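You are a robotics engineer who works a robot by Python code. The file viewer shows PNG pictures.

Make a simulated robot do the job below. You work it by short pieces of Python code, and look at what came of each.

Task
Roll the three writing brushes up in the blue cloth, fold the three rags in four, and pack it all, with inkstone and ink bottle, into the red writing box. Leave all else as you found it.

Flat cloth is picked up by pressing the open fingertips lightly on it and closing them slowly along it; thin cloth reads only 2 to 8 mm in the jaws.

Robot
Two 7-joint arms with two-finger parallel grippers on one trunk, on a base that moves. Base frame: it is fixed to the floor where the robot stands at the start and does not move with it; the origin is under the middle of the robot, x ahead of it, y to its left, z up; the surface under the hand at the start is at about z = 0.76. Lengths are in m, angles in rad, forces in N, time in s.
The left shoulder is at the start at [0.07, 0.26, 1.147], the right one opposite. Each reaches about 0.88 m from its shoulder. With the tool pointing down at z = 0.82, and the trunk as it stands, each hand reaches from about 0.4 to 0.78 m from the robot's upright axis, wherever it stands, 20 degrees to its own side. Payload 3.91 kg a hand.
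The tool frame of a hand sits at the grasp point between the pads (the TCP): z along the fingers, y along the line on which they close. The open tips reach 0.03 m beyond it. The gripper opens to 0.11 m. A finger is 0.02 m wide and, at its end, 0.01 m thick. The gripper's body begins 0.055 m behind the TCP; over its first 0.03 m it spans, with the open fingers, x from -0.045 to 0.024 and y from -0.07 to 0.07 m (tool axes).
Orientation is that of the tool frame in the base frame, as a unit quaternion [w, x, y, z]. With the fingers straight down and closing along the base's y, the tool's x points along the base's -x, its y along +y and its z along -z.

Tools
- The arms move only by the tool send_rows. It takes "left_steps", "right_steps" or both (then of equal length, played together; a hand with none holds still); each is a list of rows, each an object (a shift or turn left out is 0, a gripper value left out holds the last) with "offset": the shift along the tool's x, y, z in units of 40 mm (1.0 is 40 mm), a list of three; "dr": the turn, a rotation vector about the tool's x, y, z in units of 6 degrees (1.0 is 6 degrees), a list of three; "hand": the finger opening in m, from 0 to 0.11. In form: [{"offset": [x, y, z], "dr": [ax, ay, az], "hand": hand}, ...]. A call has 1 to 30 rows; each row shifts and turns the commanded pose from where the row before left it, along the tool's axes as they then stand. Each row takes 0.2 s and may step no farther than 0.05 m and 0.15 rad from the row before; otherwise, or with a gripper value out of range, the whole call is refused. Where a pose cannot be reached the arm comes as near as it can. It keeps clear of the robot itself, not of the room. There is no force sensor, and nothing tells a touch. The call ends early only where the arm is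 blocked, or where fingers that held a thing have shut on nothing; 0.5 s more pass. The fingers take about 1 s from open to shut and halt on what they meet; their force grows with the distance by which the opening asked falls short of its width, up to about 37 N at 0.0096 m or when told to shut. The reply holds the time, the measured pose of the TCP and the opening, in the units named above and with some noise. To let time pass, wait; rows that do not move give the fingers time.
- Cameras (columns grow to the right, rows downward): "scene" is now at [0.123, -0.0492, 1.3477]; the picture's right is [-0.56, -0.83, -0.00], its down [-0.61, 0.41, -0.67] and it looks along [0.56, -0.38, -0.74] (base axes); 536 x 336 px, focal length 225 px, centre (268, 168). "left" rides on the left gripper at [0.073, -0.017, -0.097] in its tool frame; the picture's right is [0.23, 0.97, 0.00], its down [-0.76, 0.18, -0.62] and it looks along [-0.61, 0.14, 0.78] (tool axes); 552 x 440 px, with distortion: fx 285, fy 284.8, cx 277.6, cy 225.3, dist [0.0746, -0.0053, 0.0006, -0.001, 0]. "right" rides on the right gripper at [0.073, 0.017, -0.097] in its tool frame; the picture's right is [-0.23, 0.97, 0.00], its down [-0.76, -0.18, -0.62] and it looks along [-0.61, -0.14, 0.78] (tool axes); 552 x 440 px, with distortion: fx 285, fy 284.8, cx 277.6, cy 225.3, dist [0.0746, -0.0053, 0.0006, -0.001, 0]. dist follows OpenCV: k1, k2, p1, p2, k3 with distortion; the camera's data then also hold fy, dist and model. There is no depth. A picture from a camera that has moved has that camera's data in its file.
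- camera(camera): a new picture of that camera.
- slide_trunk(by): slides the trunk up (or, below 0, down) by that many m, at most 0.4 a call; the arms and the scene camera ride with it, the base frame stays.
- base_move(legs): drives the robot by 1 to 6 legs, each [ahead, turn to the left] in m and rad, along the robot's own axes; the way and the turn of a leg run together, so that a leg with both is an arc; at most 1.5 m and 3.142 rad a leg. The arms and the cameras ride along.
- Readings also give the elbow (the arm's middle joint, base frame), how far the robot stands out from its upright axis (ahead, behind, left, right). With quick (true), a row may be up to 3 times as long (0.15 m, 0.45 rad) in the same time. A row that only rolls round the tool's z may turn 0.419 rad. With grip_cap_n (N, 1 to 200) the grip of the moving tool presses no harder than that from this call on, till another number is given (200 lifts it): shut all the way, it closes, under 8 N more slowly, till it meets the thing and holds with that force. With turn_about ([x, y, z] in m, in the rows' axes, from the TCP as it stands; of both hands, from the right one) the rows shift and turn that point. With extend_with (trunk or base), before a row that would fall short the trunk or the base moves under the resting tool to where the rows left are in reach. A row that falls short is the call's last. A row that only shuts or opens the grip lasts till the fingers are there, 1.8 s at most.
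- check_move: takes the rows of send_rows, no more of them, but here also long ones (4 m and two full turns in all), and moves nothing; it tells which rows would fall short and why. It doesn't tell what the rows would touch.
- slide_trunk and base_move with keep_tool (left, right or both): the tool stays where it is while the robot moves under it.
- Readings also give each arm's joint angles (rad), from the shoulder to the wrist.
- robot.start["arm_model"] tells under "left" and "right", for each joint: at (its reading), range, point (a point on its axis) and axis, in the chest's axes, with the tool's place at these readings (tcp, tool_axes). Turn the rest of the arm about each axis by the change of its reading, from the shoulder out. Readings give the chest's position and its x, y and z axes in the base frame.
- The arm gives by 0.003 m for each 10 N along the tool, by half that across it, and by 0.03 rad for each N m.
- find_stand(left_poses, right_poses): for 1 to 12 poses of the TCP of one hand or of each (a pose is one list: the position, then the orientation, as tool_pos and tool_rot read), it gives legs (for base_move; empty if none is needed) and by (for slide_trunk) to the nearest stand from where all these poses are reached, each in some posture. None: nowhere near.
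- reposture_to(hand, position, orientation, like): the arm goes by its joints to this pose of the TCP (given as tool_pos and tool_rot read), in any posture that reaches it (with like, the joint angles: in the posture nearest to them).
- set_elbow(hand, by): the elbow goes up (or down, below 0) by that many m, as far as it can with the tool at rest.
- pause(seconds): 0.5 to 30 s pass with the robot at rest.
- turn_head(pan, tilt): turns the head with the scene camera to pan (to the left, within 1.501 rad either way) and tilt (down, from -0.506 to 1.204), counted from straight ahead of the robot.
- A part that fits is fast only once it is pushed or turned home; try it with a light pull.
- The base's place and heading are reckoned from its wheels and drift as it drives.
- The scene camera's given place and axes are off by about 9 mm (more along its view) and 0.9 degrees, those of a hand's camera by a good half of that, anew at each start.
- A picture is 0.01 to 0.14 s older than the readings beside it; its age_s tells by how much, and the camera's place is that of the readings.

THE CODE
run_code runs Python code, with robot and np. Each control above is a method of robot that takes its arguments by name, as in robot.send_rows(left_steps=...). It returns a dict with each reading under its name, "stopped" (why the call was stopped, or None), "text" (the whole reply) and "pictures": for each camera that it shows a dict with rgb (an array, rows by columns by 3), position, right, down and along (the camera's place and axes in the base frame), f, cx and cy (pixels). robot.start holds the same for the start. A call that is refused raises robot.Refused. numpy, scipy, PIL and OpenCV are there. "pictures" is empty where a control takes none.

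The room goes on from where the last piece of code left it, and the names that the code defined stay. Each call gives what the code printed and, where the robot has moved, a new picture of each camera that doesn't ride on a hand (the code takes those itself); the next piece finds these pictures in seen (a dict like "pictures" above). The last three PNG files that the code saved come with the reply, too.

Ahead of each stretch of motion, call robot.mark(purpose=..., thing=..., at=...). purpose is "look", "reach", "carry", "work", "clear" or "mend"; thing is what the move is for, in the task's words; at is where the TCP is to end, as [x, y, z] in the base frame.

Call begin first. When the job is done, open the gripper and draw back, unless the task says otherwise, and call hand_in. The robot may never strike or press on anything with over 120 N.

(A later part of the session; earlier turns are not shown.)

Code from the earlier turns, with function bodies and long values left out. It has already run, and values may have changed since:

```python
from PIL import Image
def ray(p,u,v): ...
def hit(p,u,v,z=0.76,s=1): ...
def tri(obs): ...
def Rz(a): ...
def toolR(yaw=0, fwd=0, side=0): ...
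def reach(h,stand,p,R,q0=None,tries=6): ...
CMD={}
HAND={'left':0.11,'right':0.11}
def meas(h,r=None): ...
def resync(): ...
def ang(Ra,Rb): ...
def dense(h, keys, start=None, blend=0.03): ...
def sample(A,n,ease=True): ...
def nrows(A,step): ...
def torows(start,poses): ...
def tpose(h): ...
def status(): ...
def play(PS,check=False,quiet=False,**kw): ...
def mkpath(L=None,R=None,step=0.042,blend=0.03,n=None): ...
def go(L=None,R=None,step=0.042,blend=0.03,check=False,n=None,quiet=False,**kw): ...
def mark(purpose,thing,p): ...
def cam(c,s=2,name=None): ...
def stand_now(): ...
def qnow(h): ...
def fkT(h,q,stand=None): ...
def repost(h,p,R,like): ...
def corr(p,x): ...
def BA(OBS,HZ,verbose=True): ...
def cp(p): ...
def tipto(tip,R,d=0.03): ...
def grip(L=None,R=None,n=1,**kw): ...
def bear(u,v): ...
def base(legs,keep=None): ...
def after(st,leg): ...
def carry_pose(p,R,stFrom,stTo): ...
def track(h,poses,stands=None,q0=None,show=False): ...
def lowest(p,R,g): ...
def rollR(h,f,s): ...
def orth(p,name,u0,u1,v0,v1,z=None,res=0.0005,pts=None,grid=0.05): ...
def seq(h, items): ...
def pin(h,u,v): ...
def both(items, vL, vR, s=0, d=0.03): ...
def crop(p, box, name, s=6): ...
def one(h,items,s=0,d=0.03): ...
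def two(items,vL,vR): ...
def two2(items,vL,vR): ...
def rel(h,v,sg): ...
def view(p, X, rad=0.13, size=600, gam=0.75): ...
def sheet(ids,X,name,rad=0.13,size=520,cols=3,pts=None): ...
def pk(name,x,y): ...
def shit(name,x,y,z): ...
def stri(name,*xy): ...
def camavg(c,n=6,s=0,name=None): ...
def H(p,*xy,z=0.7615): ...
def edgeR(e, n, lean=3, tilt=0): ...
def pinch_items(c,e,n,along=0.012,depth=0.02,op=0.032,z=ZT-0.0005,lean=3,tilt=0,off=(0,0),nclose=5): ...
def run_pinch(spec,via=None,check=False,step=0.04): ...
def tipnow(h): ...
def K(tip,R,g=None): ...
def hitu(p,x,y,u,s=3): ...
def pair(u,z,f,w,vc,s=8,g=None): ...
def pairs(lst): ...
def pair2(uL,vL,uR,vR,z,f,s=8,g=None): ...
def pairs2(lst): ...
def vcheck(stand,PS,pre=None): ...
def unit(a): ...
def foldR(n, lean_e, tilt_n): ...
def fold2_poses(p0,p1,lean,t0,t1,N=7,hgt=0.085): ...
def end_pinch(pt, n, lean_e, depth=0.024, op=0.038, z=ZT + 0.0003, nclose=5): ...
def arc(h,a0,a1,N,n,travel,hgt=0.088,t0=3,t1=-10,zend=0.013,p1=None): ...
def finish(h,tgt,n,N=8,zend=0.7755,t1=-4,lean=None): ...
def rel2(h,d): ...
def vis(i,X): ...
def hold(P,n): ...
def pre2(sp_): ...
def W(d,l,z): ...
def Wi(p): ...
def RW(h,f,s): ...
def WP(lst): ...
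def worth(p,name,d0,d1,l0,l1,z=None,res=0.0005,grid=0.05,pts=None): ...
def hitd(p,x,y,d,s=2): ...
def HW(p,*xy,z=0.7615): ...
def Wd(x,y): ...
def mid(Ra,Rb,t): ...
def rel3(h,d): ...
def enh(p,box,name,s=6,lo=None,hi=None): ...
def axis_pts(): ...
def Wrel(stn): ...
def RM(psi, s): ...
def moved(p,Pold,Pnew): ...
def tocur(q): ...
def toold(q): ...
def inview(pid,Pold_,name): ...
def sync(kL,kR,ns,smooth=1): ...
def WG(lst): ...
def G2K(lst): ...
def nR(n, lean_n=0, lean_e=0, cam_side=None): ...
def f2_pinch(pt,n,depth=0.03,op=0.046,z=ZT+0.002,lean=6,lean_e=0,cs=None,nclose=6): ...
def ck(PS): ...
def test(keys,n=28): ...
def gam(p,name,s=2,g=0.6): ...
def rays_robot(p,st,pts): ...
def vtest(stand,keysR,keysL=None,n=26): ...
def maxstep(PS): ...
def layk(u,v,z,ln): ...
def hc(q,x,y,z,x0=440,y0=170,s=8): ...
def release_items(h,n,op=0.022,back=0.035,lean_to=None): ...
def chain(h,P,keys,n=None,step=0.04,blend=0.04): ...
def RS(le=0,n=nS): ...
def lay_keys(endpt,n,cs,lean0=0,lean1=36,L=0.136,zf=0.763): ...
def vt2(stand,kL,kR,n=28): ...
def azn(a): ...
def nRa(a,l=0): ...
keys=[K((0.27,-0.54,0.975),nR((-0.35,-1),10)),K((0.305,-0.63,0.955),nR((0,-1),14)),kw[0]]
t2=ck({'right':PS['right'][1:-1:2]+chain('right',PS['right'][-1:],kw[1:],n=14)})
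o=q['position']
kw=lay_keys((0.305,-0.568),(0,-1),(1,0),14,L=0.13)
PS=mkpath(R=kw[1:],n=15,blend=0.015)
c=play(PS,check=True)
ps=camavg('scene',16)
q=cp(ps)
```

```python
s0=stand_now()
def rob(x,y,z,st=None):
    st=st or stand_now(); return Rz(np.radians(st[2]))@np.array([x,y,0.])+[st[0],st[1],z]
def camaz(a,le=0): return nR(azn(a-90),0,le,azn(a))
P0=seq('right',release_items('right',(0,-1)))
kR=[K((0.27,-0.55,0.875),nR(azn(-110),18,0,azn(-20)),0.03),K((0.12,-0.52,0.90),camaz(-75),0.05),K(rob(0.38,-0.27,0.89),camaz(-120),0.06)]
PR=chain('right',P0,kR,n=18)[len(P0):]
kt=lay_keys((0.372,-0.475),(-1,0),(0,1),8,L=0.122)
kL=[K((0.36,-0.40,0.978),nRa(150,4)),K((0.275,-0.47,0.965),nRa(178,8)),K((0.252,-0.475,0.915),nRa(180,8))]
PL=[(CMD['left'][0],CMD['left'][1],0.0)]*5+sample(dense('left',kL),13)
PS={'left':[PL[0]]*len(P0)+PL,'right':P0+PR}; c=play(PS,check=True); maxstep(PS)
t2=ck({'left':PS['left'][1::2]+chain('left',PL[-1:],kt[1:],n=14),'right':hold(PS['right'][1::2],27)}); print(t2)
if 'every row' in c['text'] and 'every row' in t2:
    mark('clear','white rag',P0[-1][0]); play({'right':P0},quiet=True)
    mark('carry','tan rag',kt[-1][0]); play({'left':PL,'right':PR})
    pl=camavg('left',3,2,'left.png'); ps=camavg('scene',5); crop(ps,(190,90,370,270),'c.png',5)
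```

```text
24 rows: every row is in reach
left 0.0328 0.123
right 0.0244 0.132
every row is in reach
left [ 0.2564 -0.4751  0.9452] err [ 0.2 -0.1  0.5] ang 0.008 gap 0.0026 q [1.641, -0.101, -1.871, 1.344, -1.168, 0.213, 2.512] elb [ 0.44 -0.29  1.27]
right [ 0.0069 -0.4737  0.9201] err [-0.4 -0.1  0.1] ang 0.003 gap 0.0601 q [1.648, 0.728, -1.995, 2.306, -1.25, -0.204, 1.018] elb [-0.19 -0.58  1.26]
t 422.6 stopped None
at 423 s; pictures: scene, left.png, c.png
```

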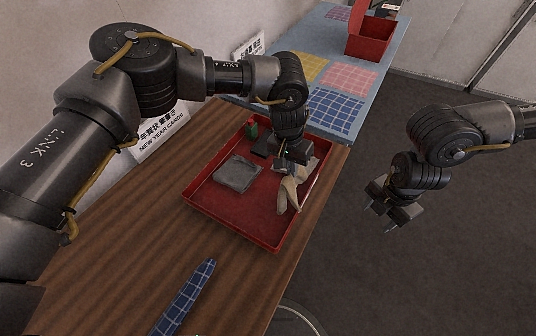

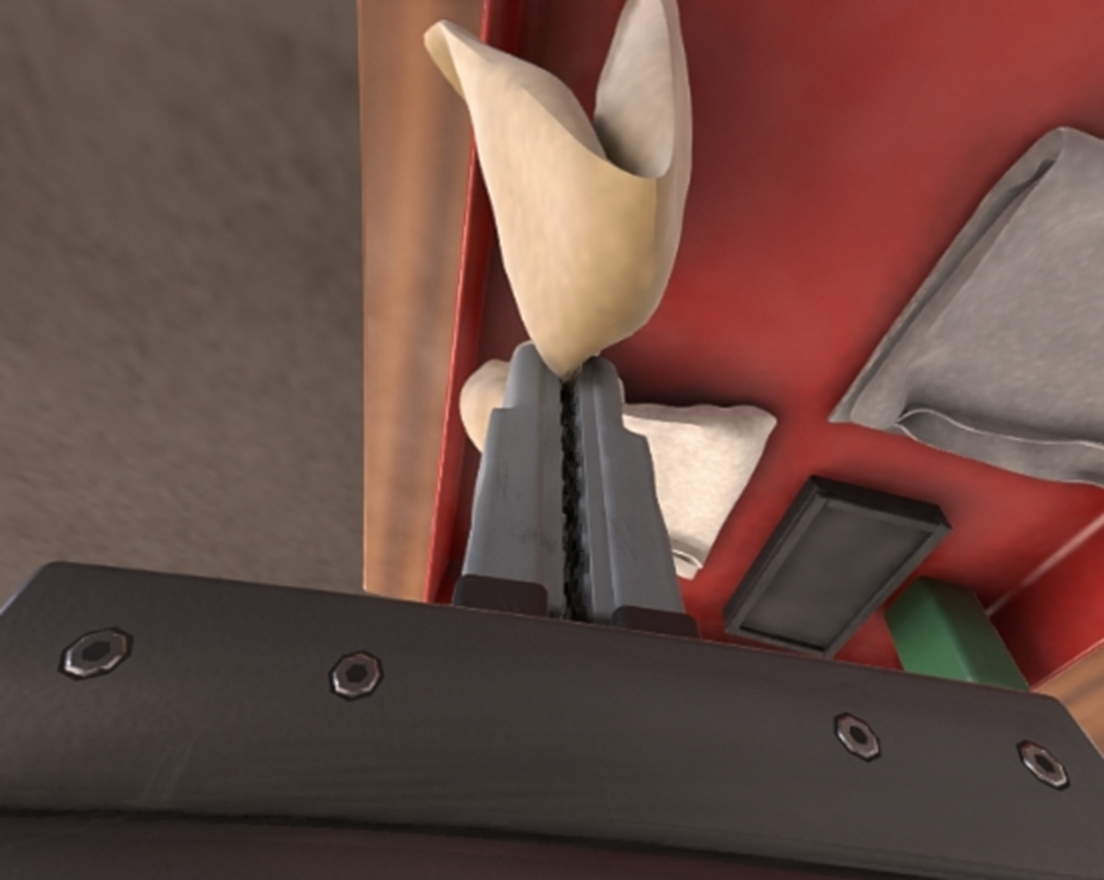

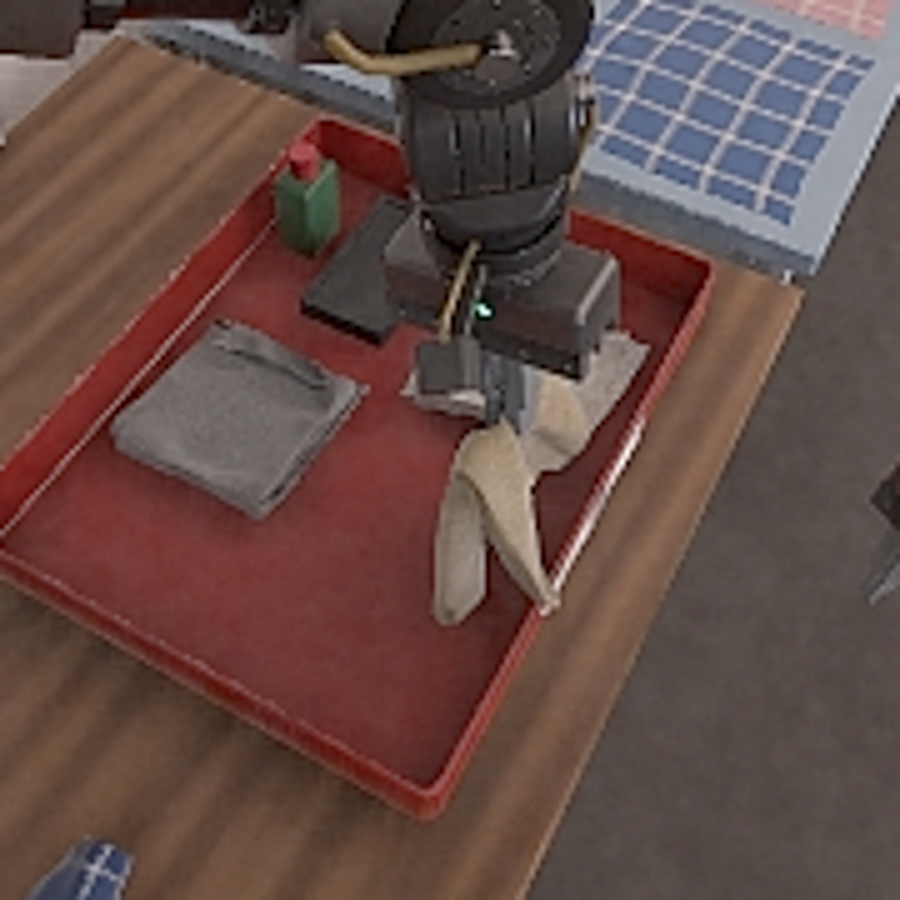

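```python
print(tri([(cp(pl),434,28,2),(cp(ps),300,211.6,1)]))
print('white edge',H(pl,(630,404),(775,415),(690,577),z=0.768),'rim',H(pl,(485,2),(428,590),z=0.814))
q=cp(ps); o=q['position']
for vv in(-0.40,-0.42): 
    d=ray(q,279.6,214); print(np.round(o+d*(vv-o[1])/d[1],3))
```

```text
(array([ 0.19049037, -0.42002697,  0.82959933]), [np.float64(0.0004), np.float64(0.0004)])
white edge [[0.2949, -0.5642], [0.3698, -0.5475], [0.3755, -0.6854]] rim [[0.2013, -0.4114], [0.208, -0.7091]]
[ 0.247 -0.4    0.787]
[ 0.257 -0.42   0.739]
at 423 s; pictures: none, as the robot has not moved
```

```python
kt=[K((u,-0.47,z),nRa(180,l)) for u,z,l in((0.277,0.91,9),(0.286,0.89,12),(0.31,0.863,18),(0.343,0.82,28),(0.37,0.786,35),(0.381,0.778,37))]
PS=mkpath(L=kt,n=16,blend=0.012); c=play(PS,check=True); maxstep(PS)
if 'every row' in c['text']:
    play(PS)
    pl=camavg('left',3,2,'left.png'); ps=camavg('scene',5); crop(ps,(190,90,370,270),'c.png',5)
```

```text
16 rows: every row is in reach
left 0.014 0.042
left [ 0.3996 -0.4703  0.8023] err [ 0.5 -0.3  0.3] ang 0.008 gap 0.0026 q [1.302, 0.096, -2.028, 0.73, -0.859, 0.784, 1.873] elb [ 0.5  -0.25  1.14]
right [ 0.0073 -0.4737  0.9201] err [-0.  -0.2  0.1] ang 0.003 gap 0.0601 q [1.648, 0.726, -1.995, 2.304, -1.25, -0.204, 1.014] elb [-0.19 -0.58  1.26]
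t 427.2 stopped None
at 427 s; pictures: scene, left.png, c.png
```

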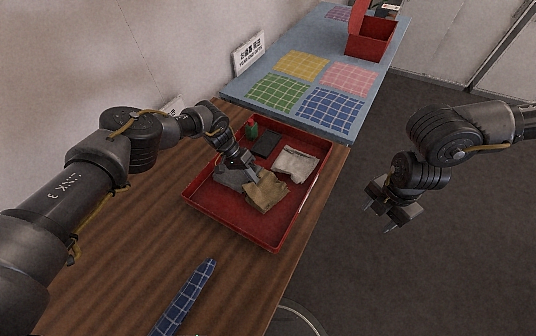

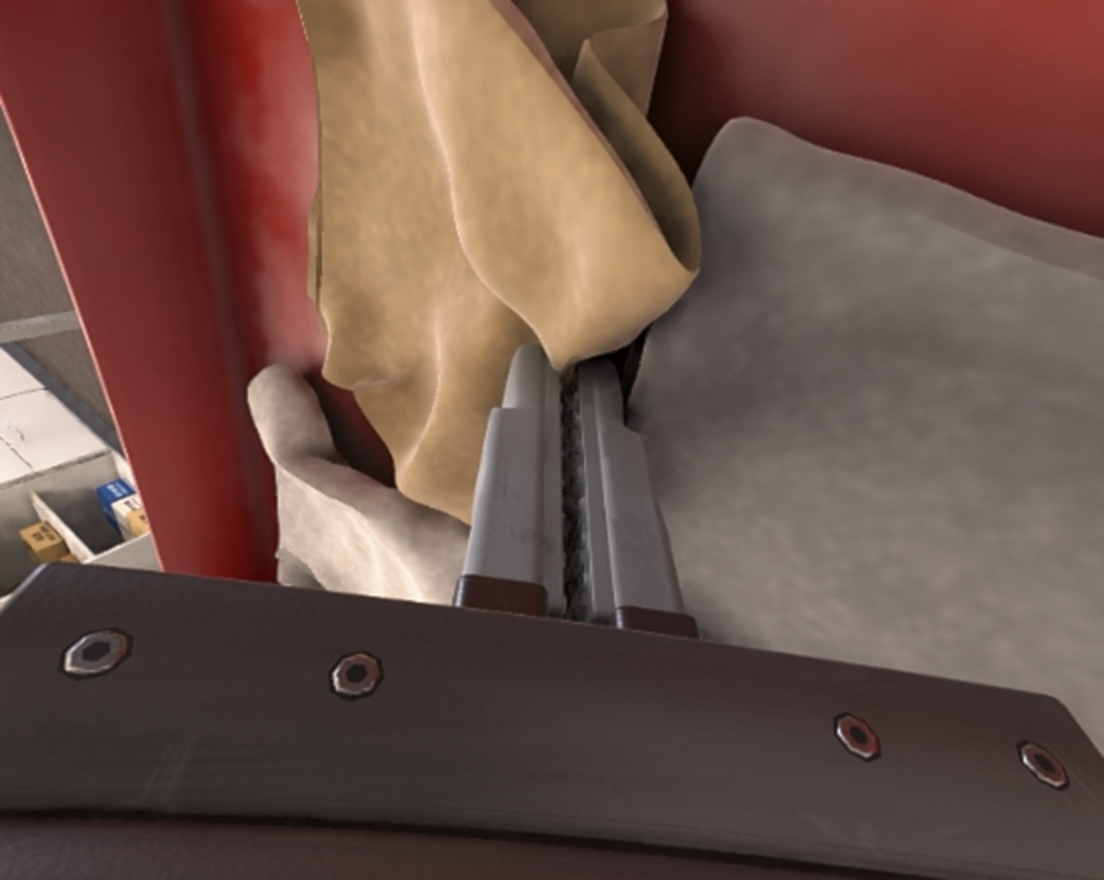

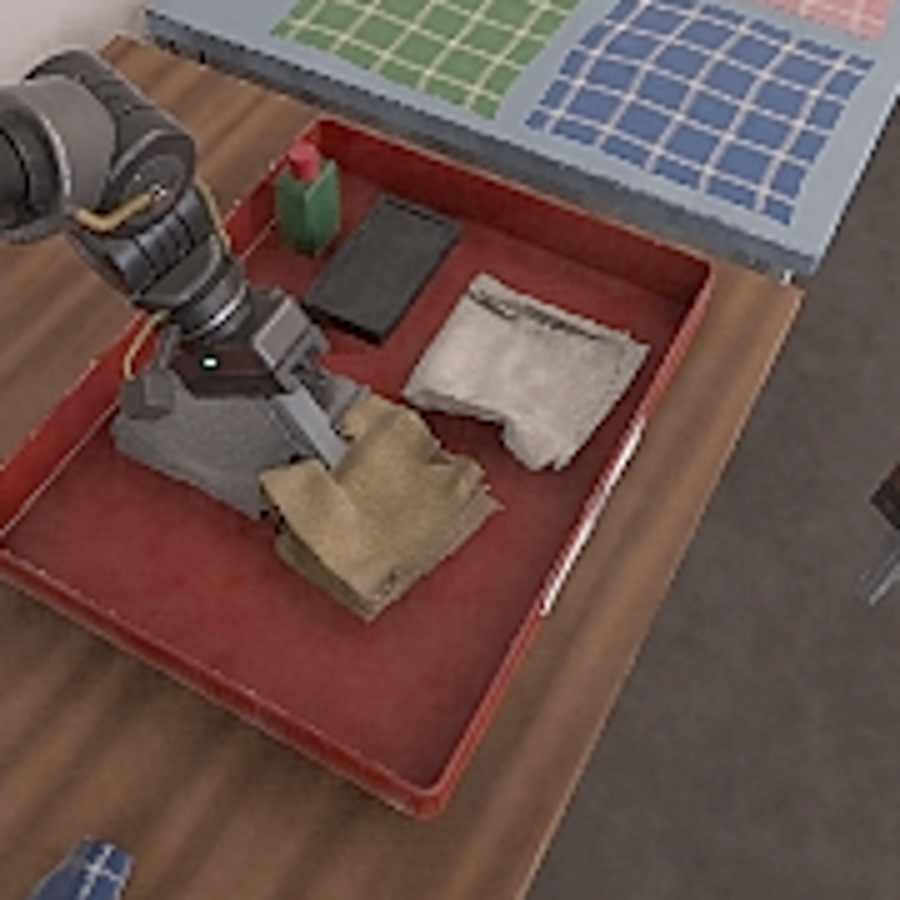

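```python
pl=camavg('left',6); crop(pl,(200,0,400,200),'c.png',5); ps=camavg('scene',16); crop(ps,(232,140,325,222),'c2.png',11)
orth(ps,'o1.png',0.18,0.46,-0.75,-0.35,z=0.77,res=0.0004,grid=0.05)
```

```text
at 427 s; pictures: c.png, c2.png, o1.png
```

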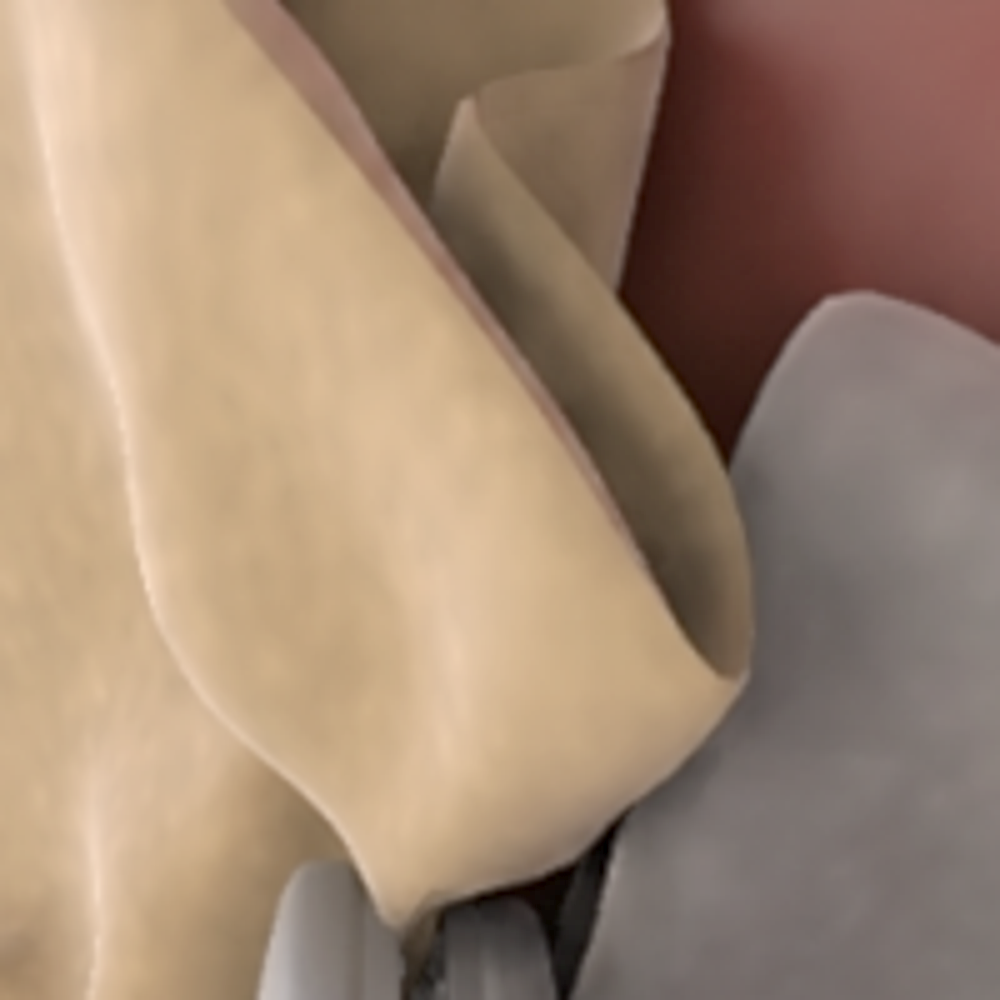

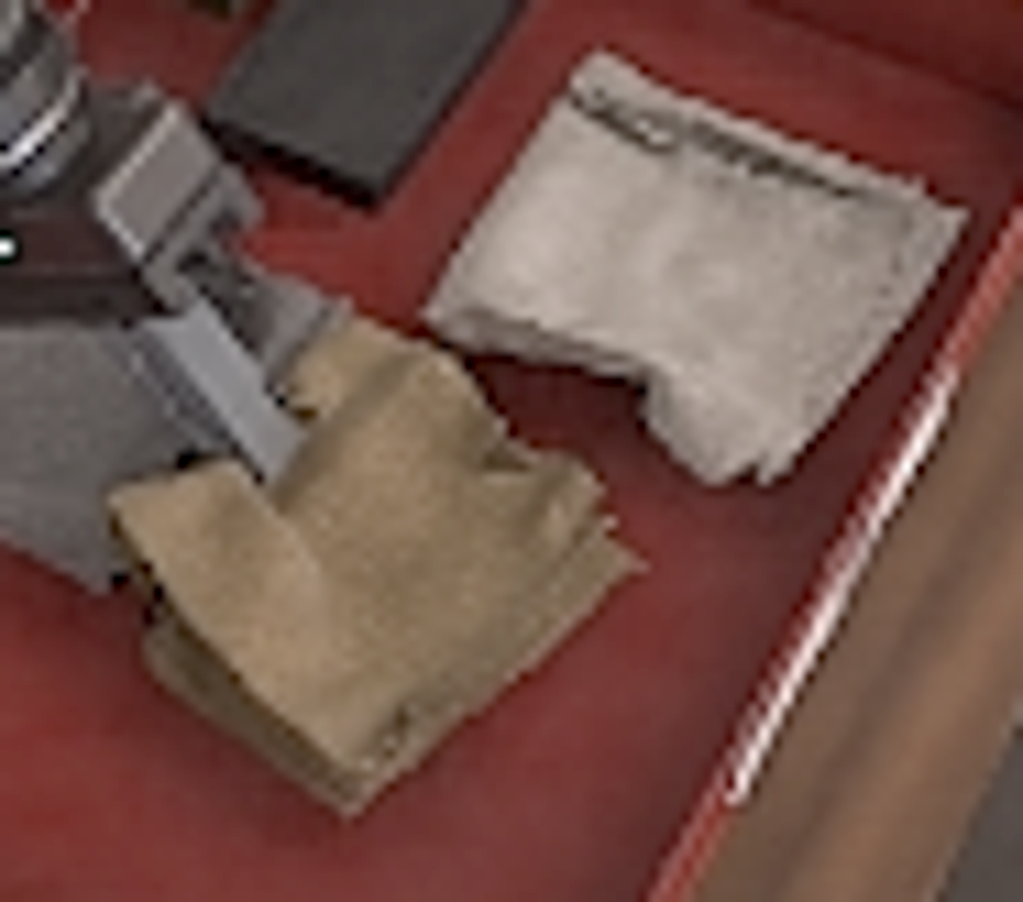

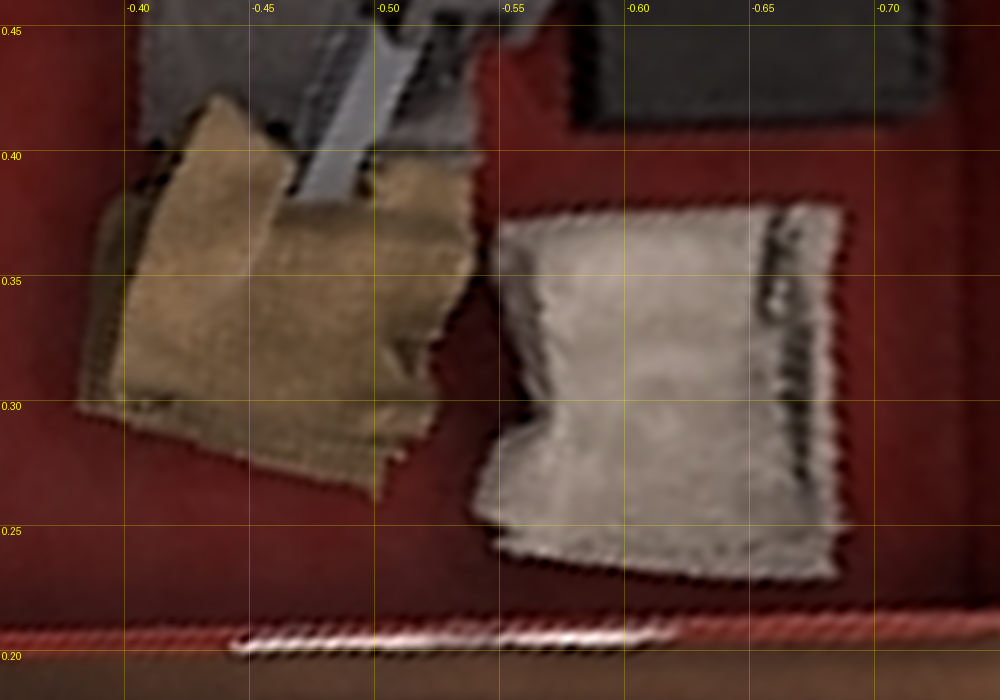

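```python
k=[K((u,-0.472,z),nRa(180,l)) for u,z,l in((0.365,0.82,30),(0.325,0.885,18),(0.295,0.915,12),(0.258,0.912,10))]
PS=mkpath(L=k,n=9,blend=0.015); c=play(PS,check=True); maxstep(PS)
if 'every row' in c['text']:
    mark('mend','tan rag',k[-1][0]); play(PS)
    pl=camavg('left',3,2,'left.png'); ps=camavg('scene',6); crop(ps,(232,140,325,232),'c2.png',10)
```

```text
9 rows: every row is in reach
left 0.0268 0.069
left [ 0.2631 -0.4722  0.9416] err [-0.1 -0.2  0.1] ang 0.004 gap 0.0026 q [1.609, -0.066, -1.855, 1.347, -1.161, 0.206, 2.487] elb [ 0.45 -0.29  1.26]
right [ 0.0072 -0.4738  0.9198] err [-0.1 -0.3 -0.2] ang 0.002 gap 0.0601 q [1.635, 0.724, -1.998, 2.295, -1.244, -0.215, 1.007] elb [-0.19 -0.58  1.26]
t 429.4 stopped None
at 430 s; pictures: scene, left.png, c2.png
```

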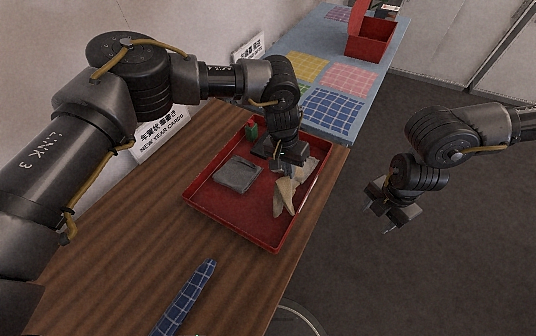

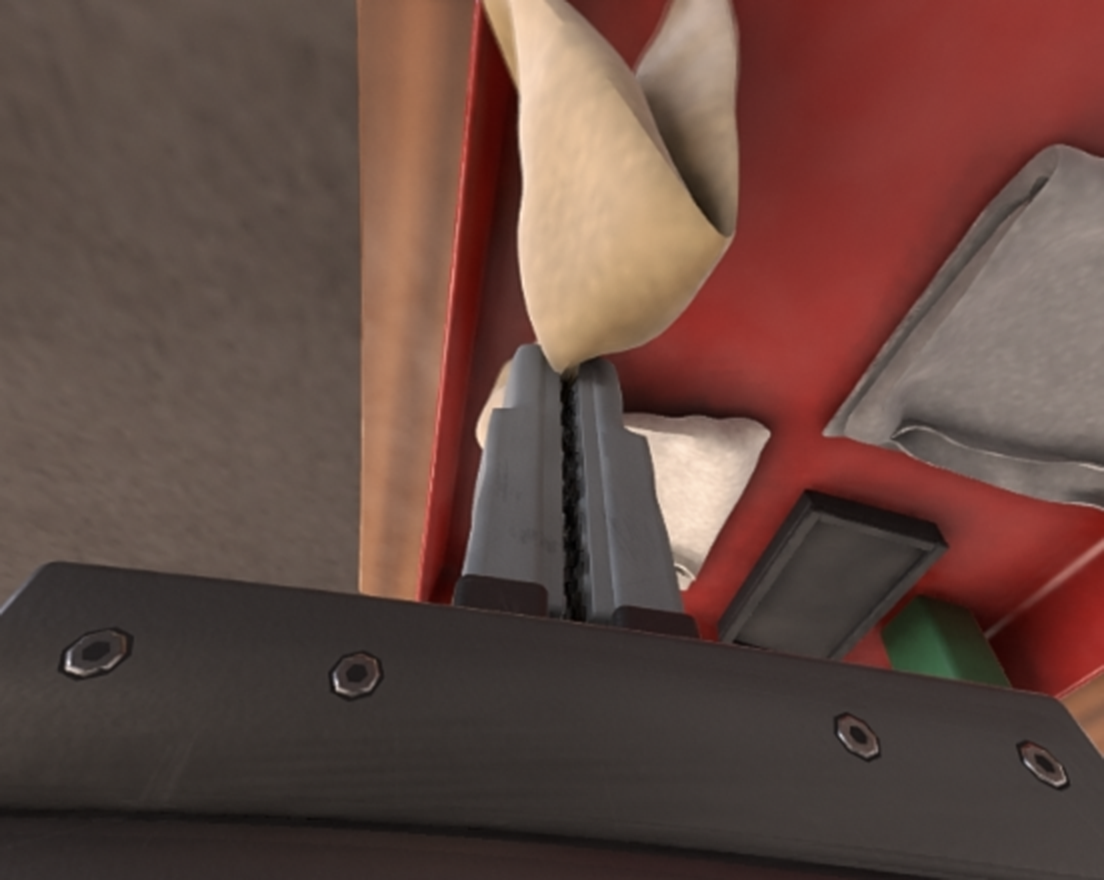

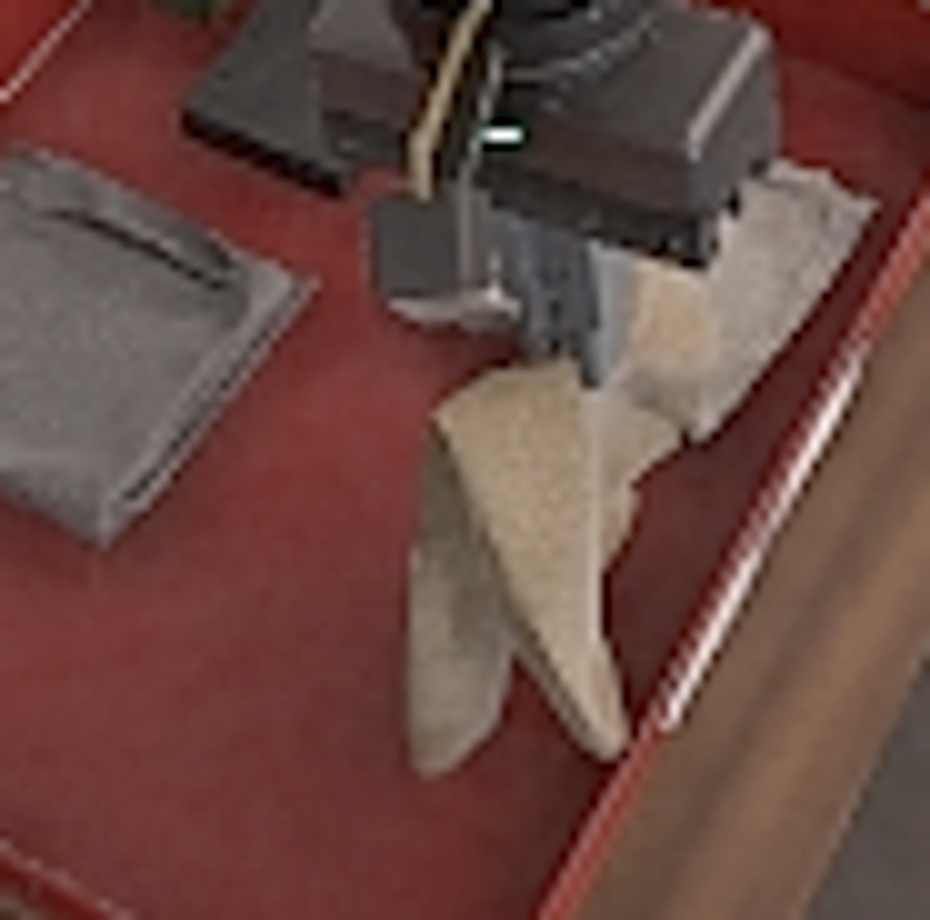

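```python
k=[K((u,-0.472,z),nRa(180,l)) for u,z,l in((0.241,0.905,11),(0.24,0.893,12),(0.268,0.881,15),(0.30,0.858,21),(0.335,0.826,28),(0.365,0.792,35),(0.382,0.779,37))]
PS={'left':seq('left',[k[0][:2]+(0.0,2),k[1][:2]+(0.0,1),k[1][:2]+(0.0,1)])}; PS['left']=chain('left',PS['left'],k[2:],n=16,blend=0.012)
c=play(PS,check=True); maxstep(PS)
if 'every row' in c['text']:
    mark('carry','tan rag',k[-1][0]); play(PS)
    pl=camavg('left',3,2,'left.png'); ps=camavg('scene',8); crop(ps,(232,140,325,232),'c2.png',10); orth(ps,'o1.png',0.18,0.46,-0.75,-0.35,z=0.77,res=0.0004,grid=0.05)
```

```text
20 rows: every row is in reach
left 0.0132 0.033
left [ 0.4002 -0.4715  0.8034] err [0.2 0.5 0.4] ang 0.006 gap 0.0026 q [1.309, 0.087, -2.063, 0.721, -0.829, 0.81, 1.89] elb [ 0.5  -0.25  1.14]
right [ 0.0073 -0.4737  0.9201] err [-0.  -0.2  0.1] ang 0.003 gap 0.0601 q [1.644, 0.726, -1.997, 2.302, -1.248, -0.208, 1.012] elb [-0.19 -0.58  1.26]
t 436.2 stopped None
at 436 s; pictures: scene, left.png, c2.png, o1.png
```

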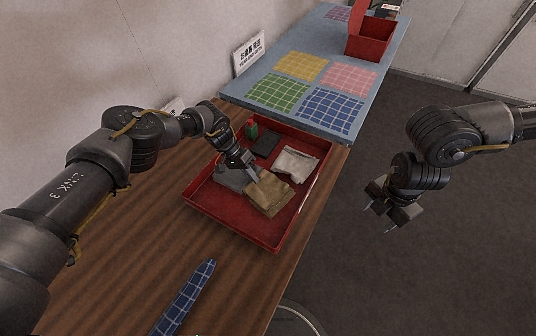

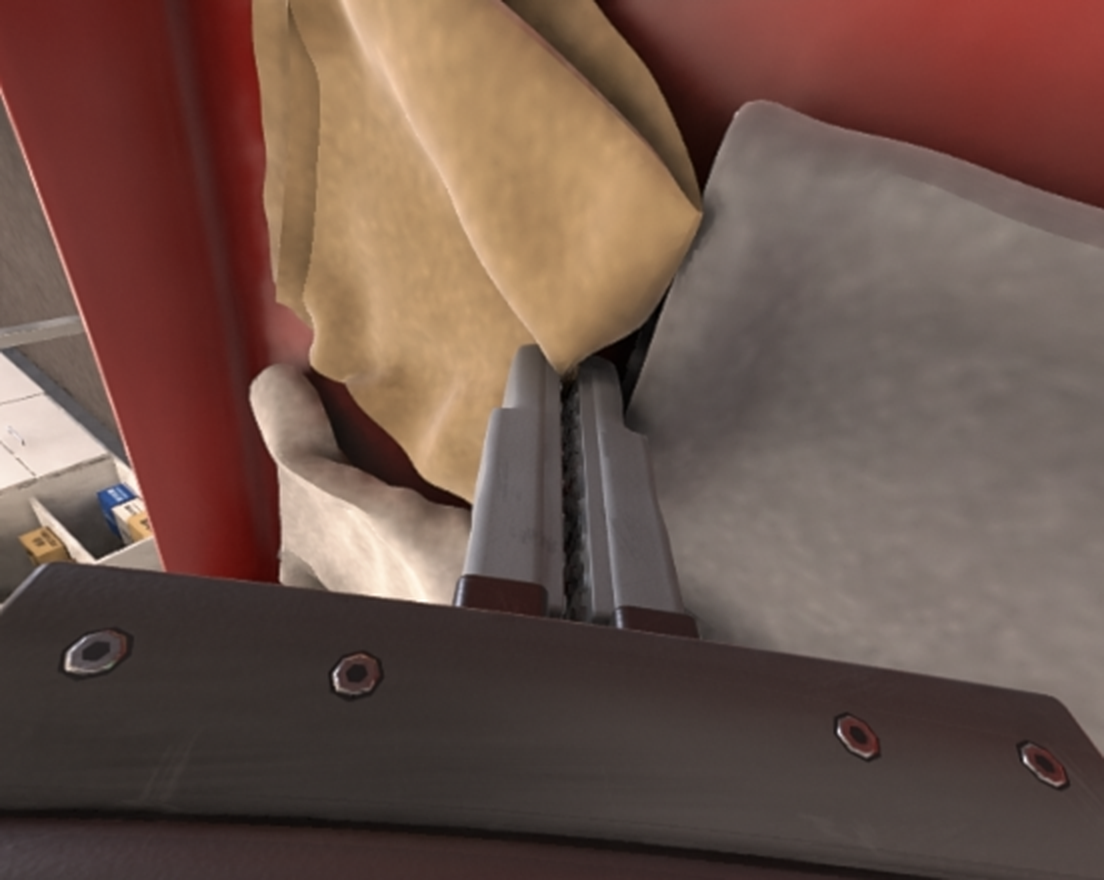

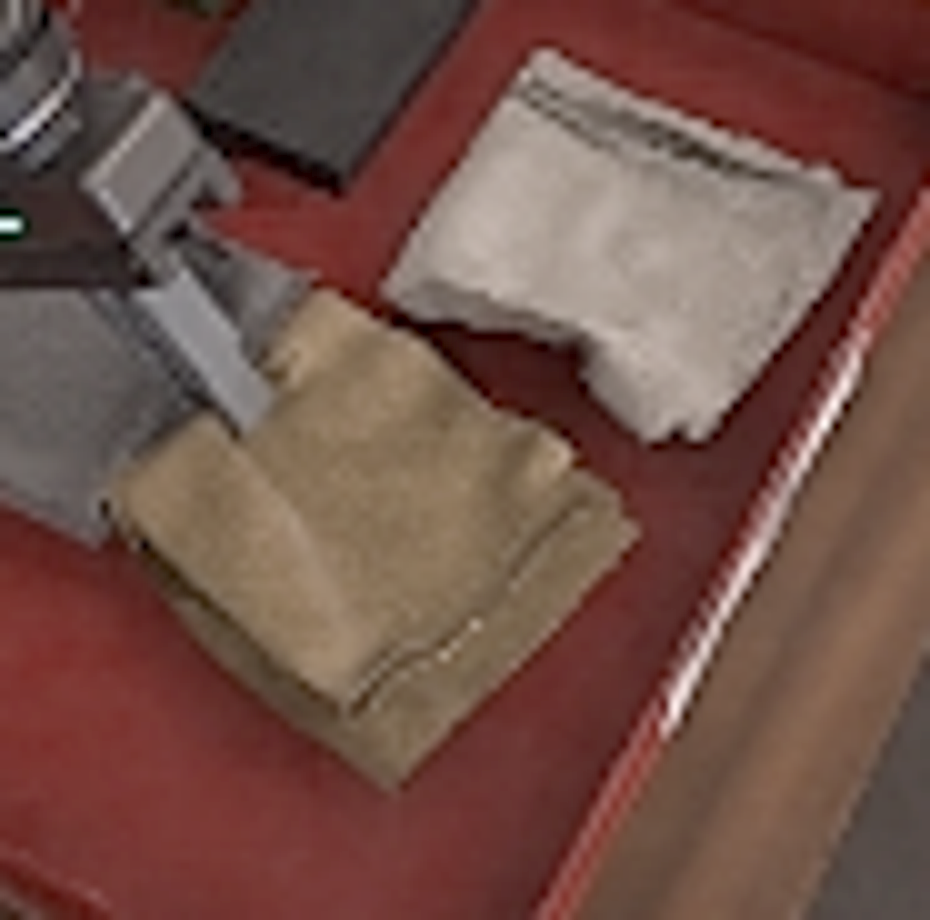

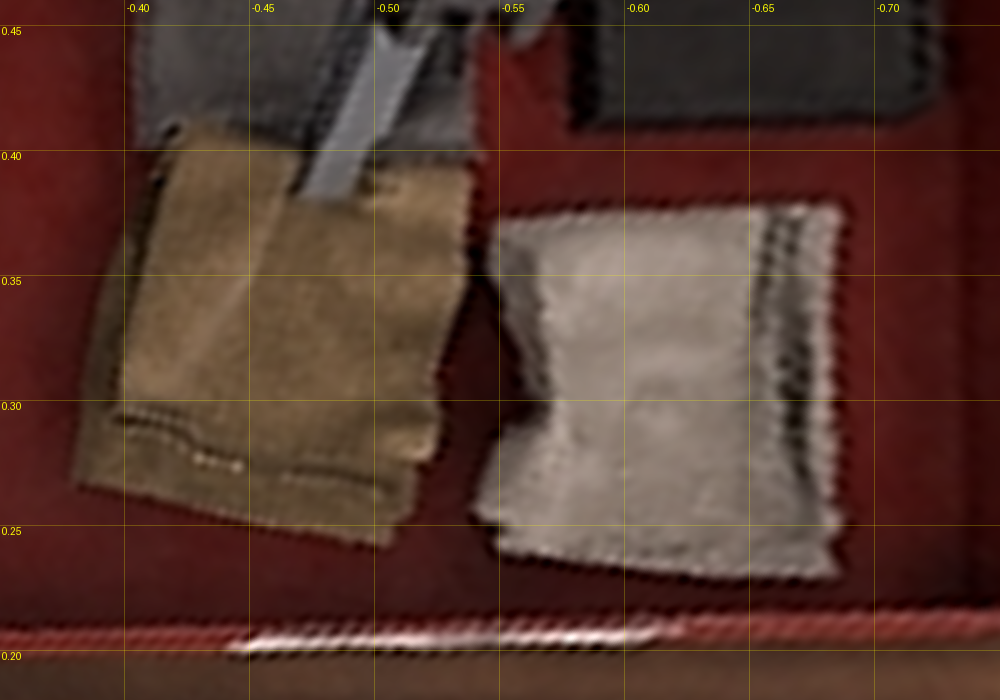

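```python
s0=stand_now()
def vt3(segs,n=9):
    # segs: list of (stand,keysL,keysR): chained check in the robot's own frame
    kl=[];kr=[]
    for st,a,b in segs:
        kl+=[(*carry_pose(k[0],k[1],st,s0),None) for k in a]; kr+=[(*carry_pose(k[0],k[1],st,s0),None) for k in b]
    PS={'left':seq('left',[k+(2,) for k in kl]),'right':seq('right',[k+(2,) for k in kr])}
    return ck(PS)[:260]
for back in(0,-0.04):
  for hdB in(-45,-52):
    stA=after(s0,[back,np.radians(-8-s0[2])]); stB=after(stA,[0,np.radians(hdB+8)])
    segs=[(s0,[K((0.42,-0.42,0.88),nRa(175,15)),K(rob(0.34,0.2,0.88),camaz(50))],[(CMD['right'][0],CMD['right'][1])]*2),
      (stA,[K((0.348,0.068,z),camaz(90)) for z in(0.82,0.7605,0.80,0.88)],[K((0.348,-0.178,z),camaz(-90)) for z in(0.82,0.7605,0.80,0.88)]),
      (stB,[K((0.50,v,z),camaz(0)) for v,z in((-0.325,0.87),(-0.325,0.80),(-0.355,0.765),(-0.355,0.88))],[K((0.254,v,z),camaz(180)) for v,z in((-0.325,0.87),(-0.325,0.80),(-0.355,0.765),(-0.355,0.88))])]
    print(back,hdB,np.round(stA,3),vt3(segs))
```

```text
0 -45 [ 0.048 -0.009 -8.     1.255] every row is in reach
0 -52 [ 0.048 -0.009 -8.     1.255] every row is in reach
-0.04 -45 [ 0.016  0.013 -8.     1.255] every row is in reach
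-0.04 -52 [ 0.016  0.013 -8.     1.255] every row is in reach
at 436 s; pictures: scene
```

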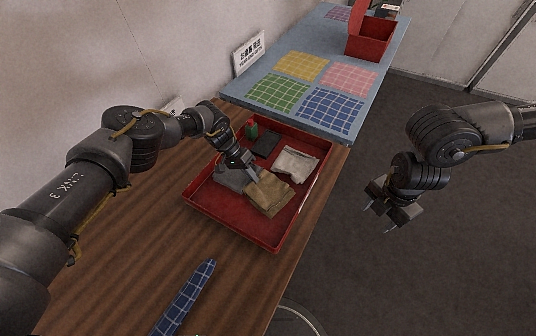

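```python
mark('carry','tan rag',(0.392,-0.472,0.80))
play({'left':seq('left',[K((0.373,-0.472,0.778),nRa(180,37),0.0)+(2,)])},quiet=True)
P0=seq('left',release_items('left',(-1,0)))
kL=[K((0.41,-0.44,0.875),nRa(178,22),0.035),K(rob(0.36,0.2,0.89),camaz(50),0.06)]
P=chain('left',P0,kL,step=0.042); c=play({'left':P},check=True); maxstep({'left':P})
if 'every row' in c['text']:
    mark('clear','tan rag',P[-1][0]); play({'left':P})
    ps=camavg('scene',10); crop(ps,(175,100,345,260),'c2.png',6); orth(ps,'o1.png',0.18,0.58,-0.78,-0.27,z=0.77,res=0.0005,grid=0.05); pl=camavg('left',3,2,'left.png')
```

```text
15 rows: every row is in reach
left 0.037 0.127
left [ 0.4025 -0.2187  0.9204] err [-0.   0.2  0.4] ang 0.006 gap 0.0581 q [1.681, 0.469, -2.066, 2.354, -1.175, -0.241, 2.155] elb [ 0.61 -0.17  1.28]
right [ 0.0072 -0.4738  0.92  ] err [-0.1 -0.3 -0. ] ang 0.002 gap 0.0601 q [1.642, 0.726, -1.997, 2.3, -1.248, -0.209, 1.011] elb [-0.19 -0.58  1.26]
t 440.4 stopped None
at 440 s; pictures: scene, c2.png, o1.png, left.png
```

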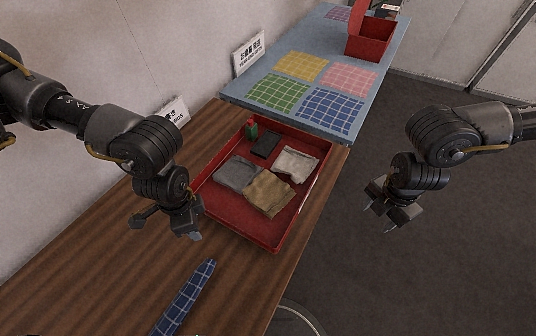

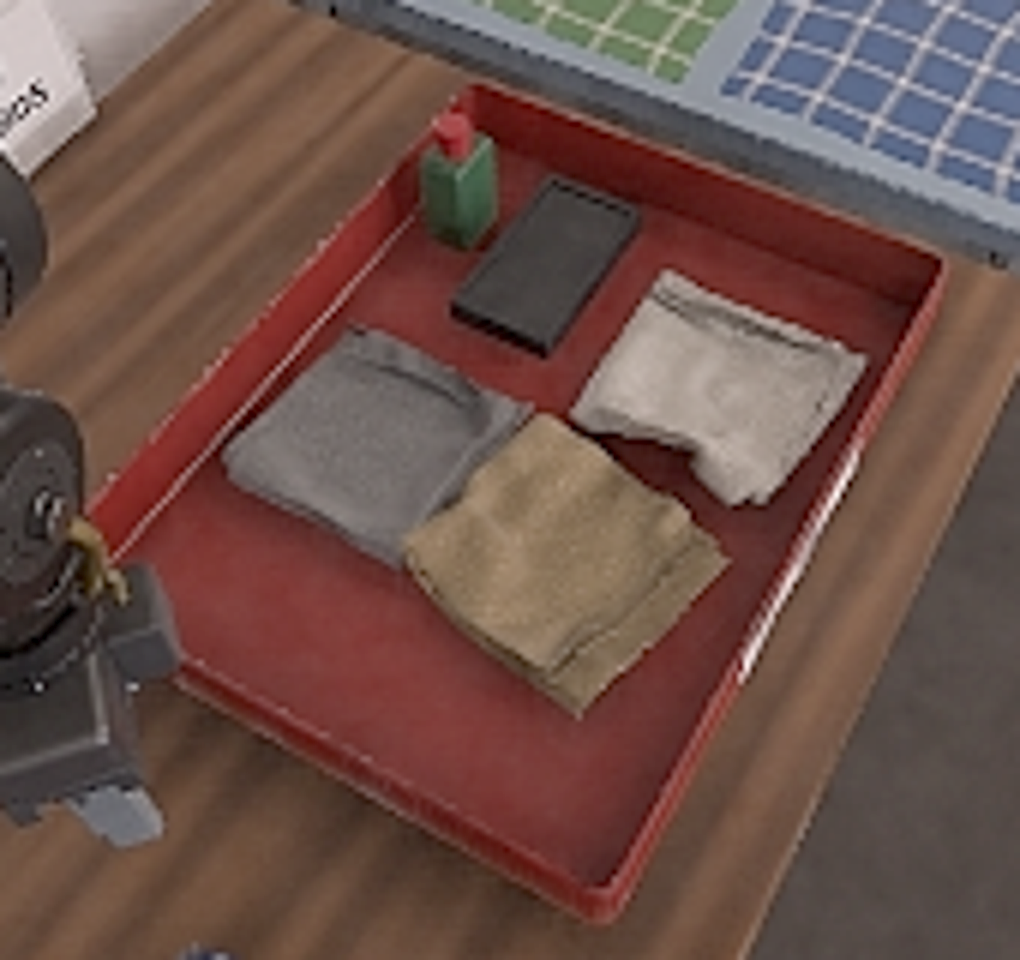

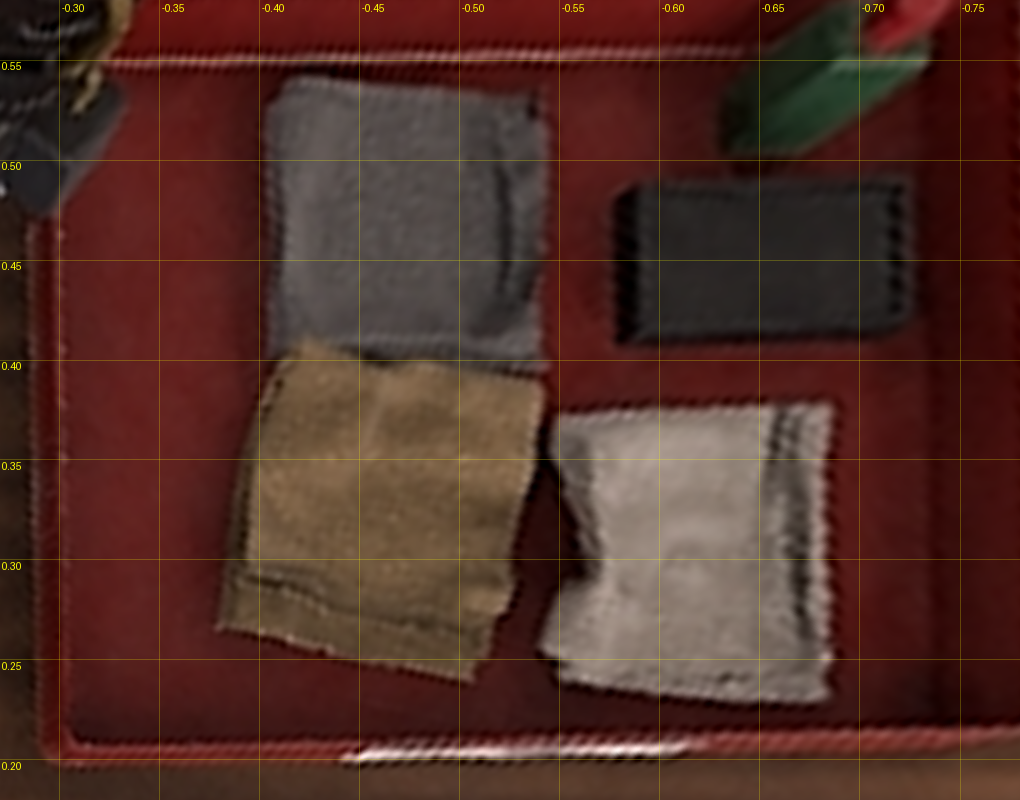

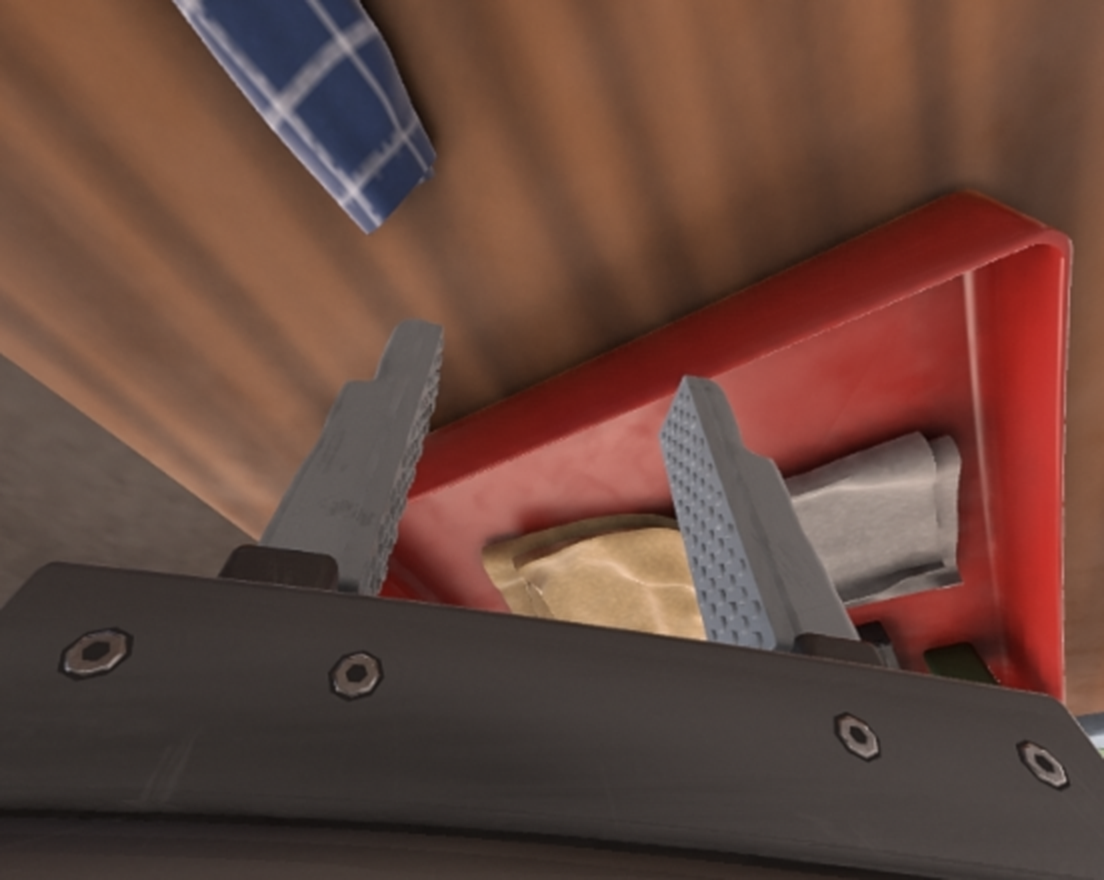

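```python
mark('reach','brush roll',(0.348,-0.178,0.79))
hh=dict(HAND); base([[0,np.radians(-9-stand_now()[2])]]); HAND.update(hh)
ps=camavg('scene',8,2,'scene.png'); pl=camavg('left',3); pr=camavg('right',3)
orth(ps,'o1.png',0.25,0.45,-0.28,0.16,z=0.777,res=0.0004,grid=0.02); sheetim=np.hstack([pl['rgb'],pr['rgb']]); Image.fromarray(sheetim).save('lr.png')
```

```text
left [0.4395 0.1178 0.9207] err [0. 0. 0.] ang 0.0 gap 0.0581 q [1.681, 0.469, -2.065, 2.353, -1.175, -0.237, 2.155] elb [0.54 0.31 1.28]
right [ 0.3693 -0.3477  0.9198] err [0. 0. 0.] ang 0.0 gap 0.0601 q [1.641, 0.728, -1.997, 2.3, -1.248, -0.209, 1.011] elb [ 0.32 -0.56  1.26]
t 443.2 stopped None
stand [ 4.8000e-02 -1.0000e-02 -1.1023e+01  1.2560e+00] [0.0473, -0.0144, -0.371] [0.49, 0.28, 0.48, 0.57]
at 443 s; pictures: scene, scene.png, o1.png, lr.png
```

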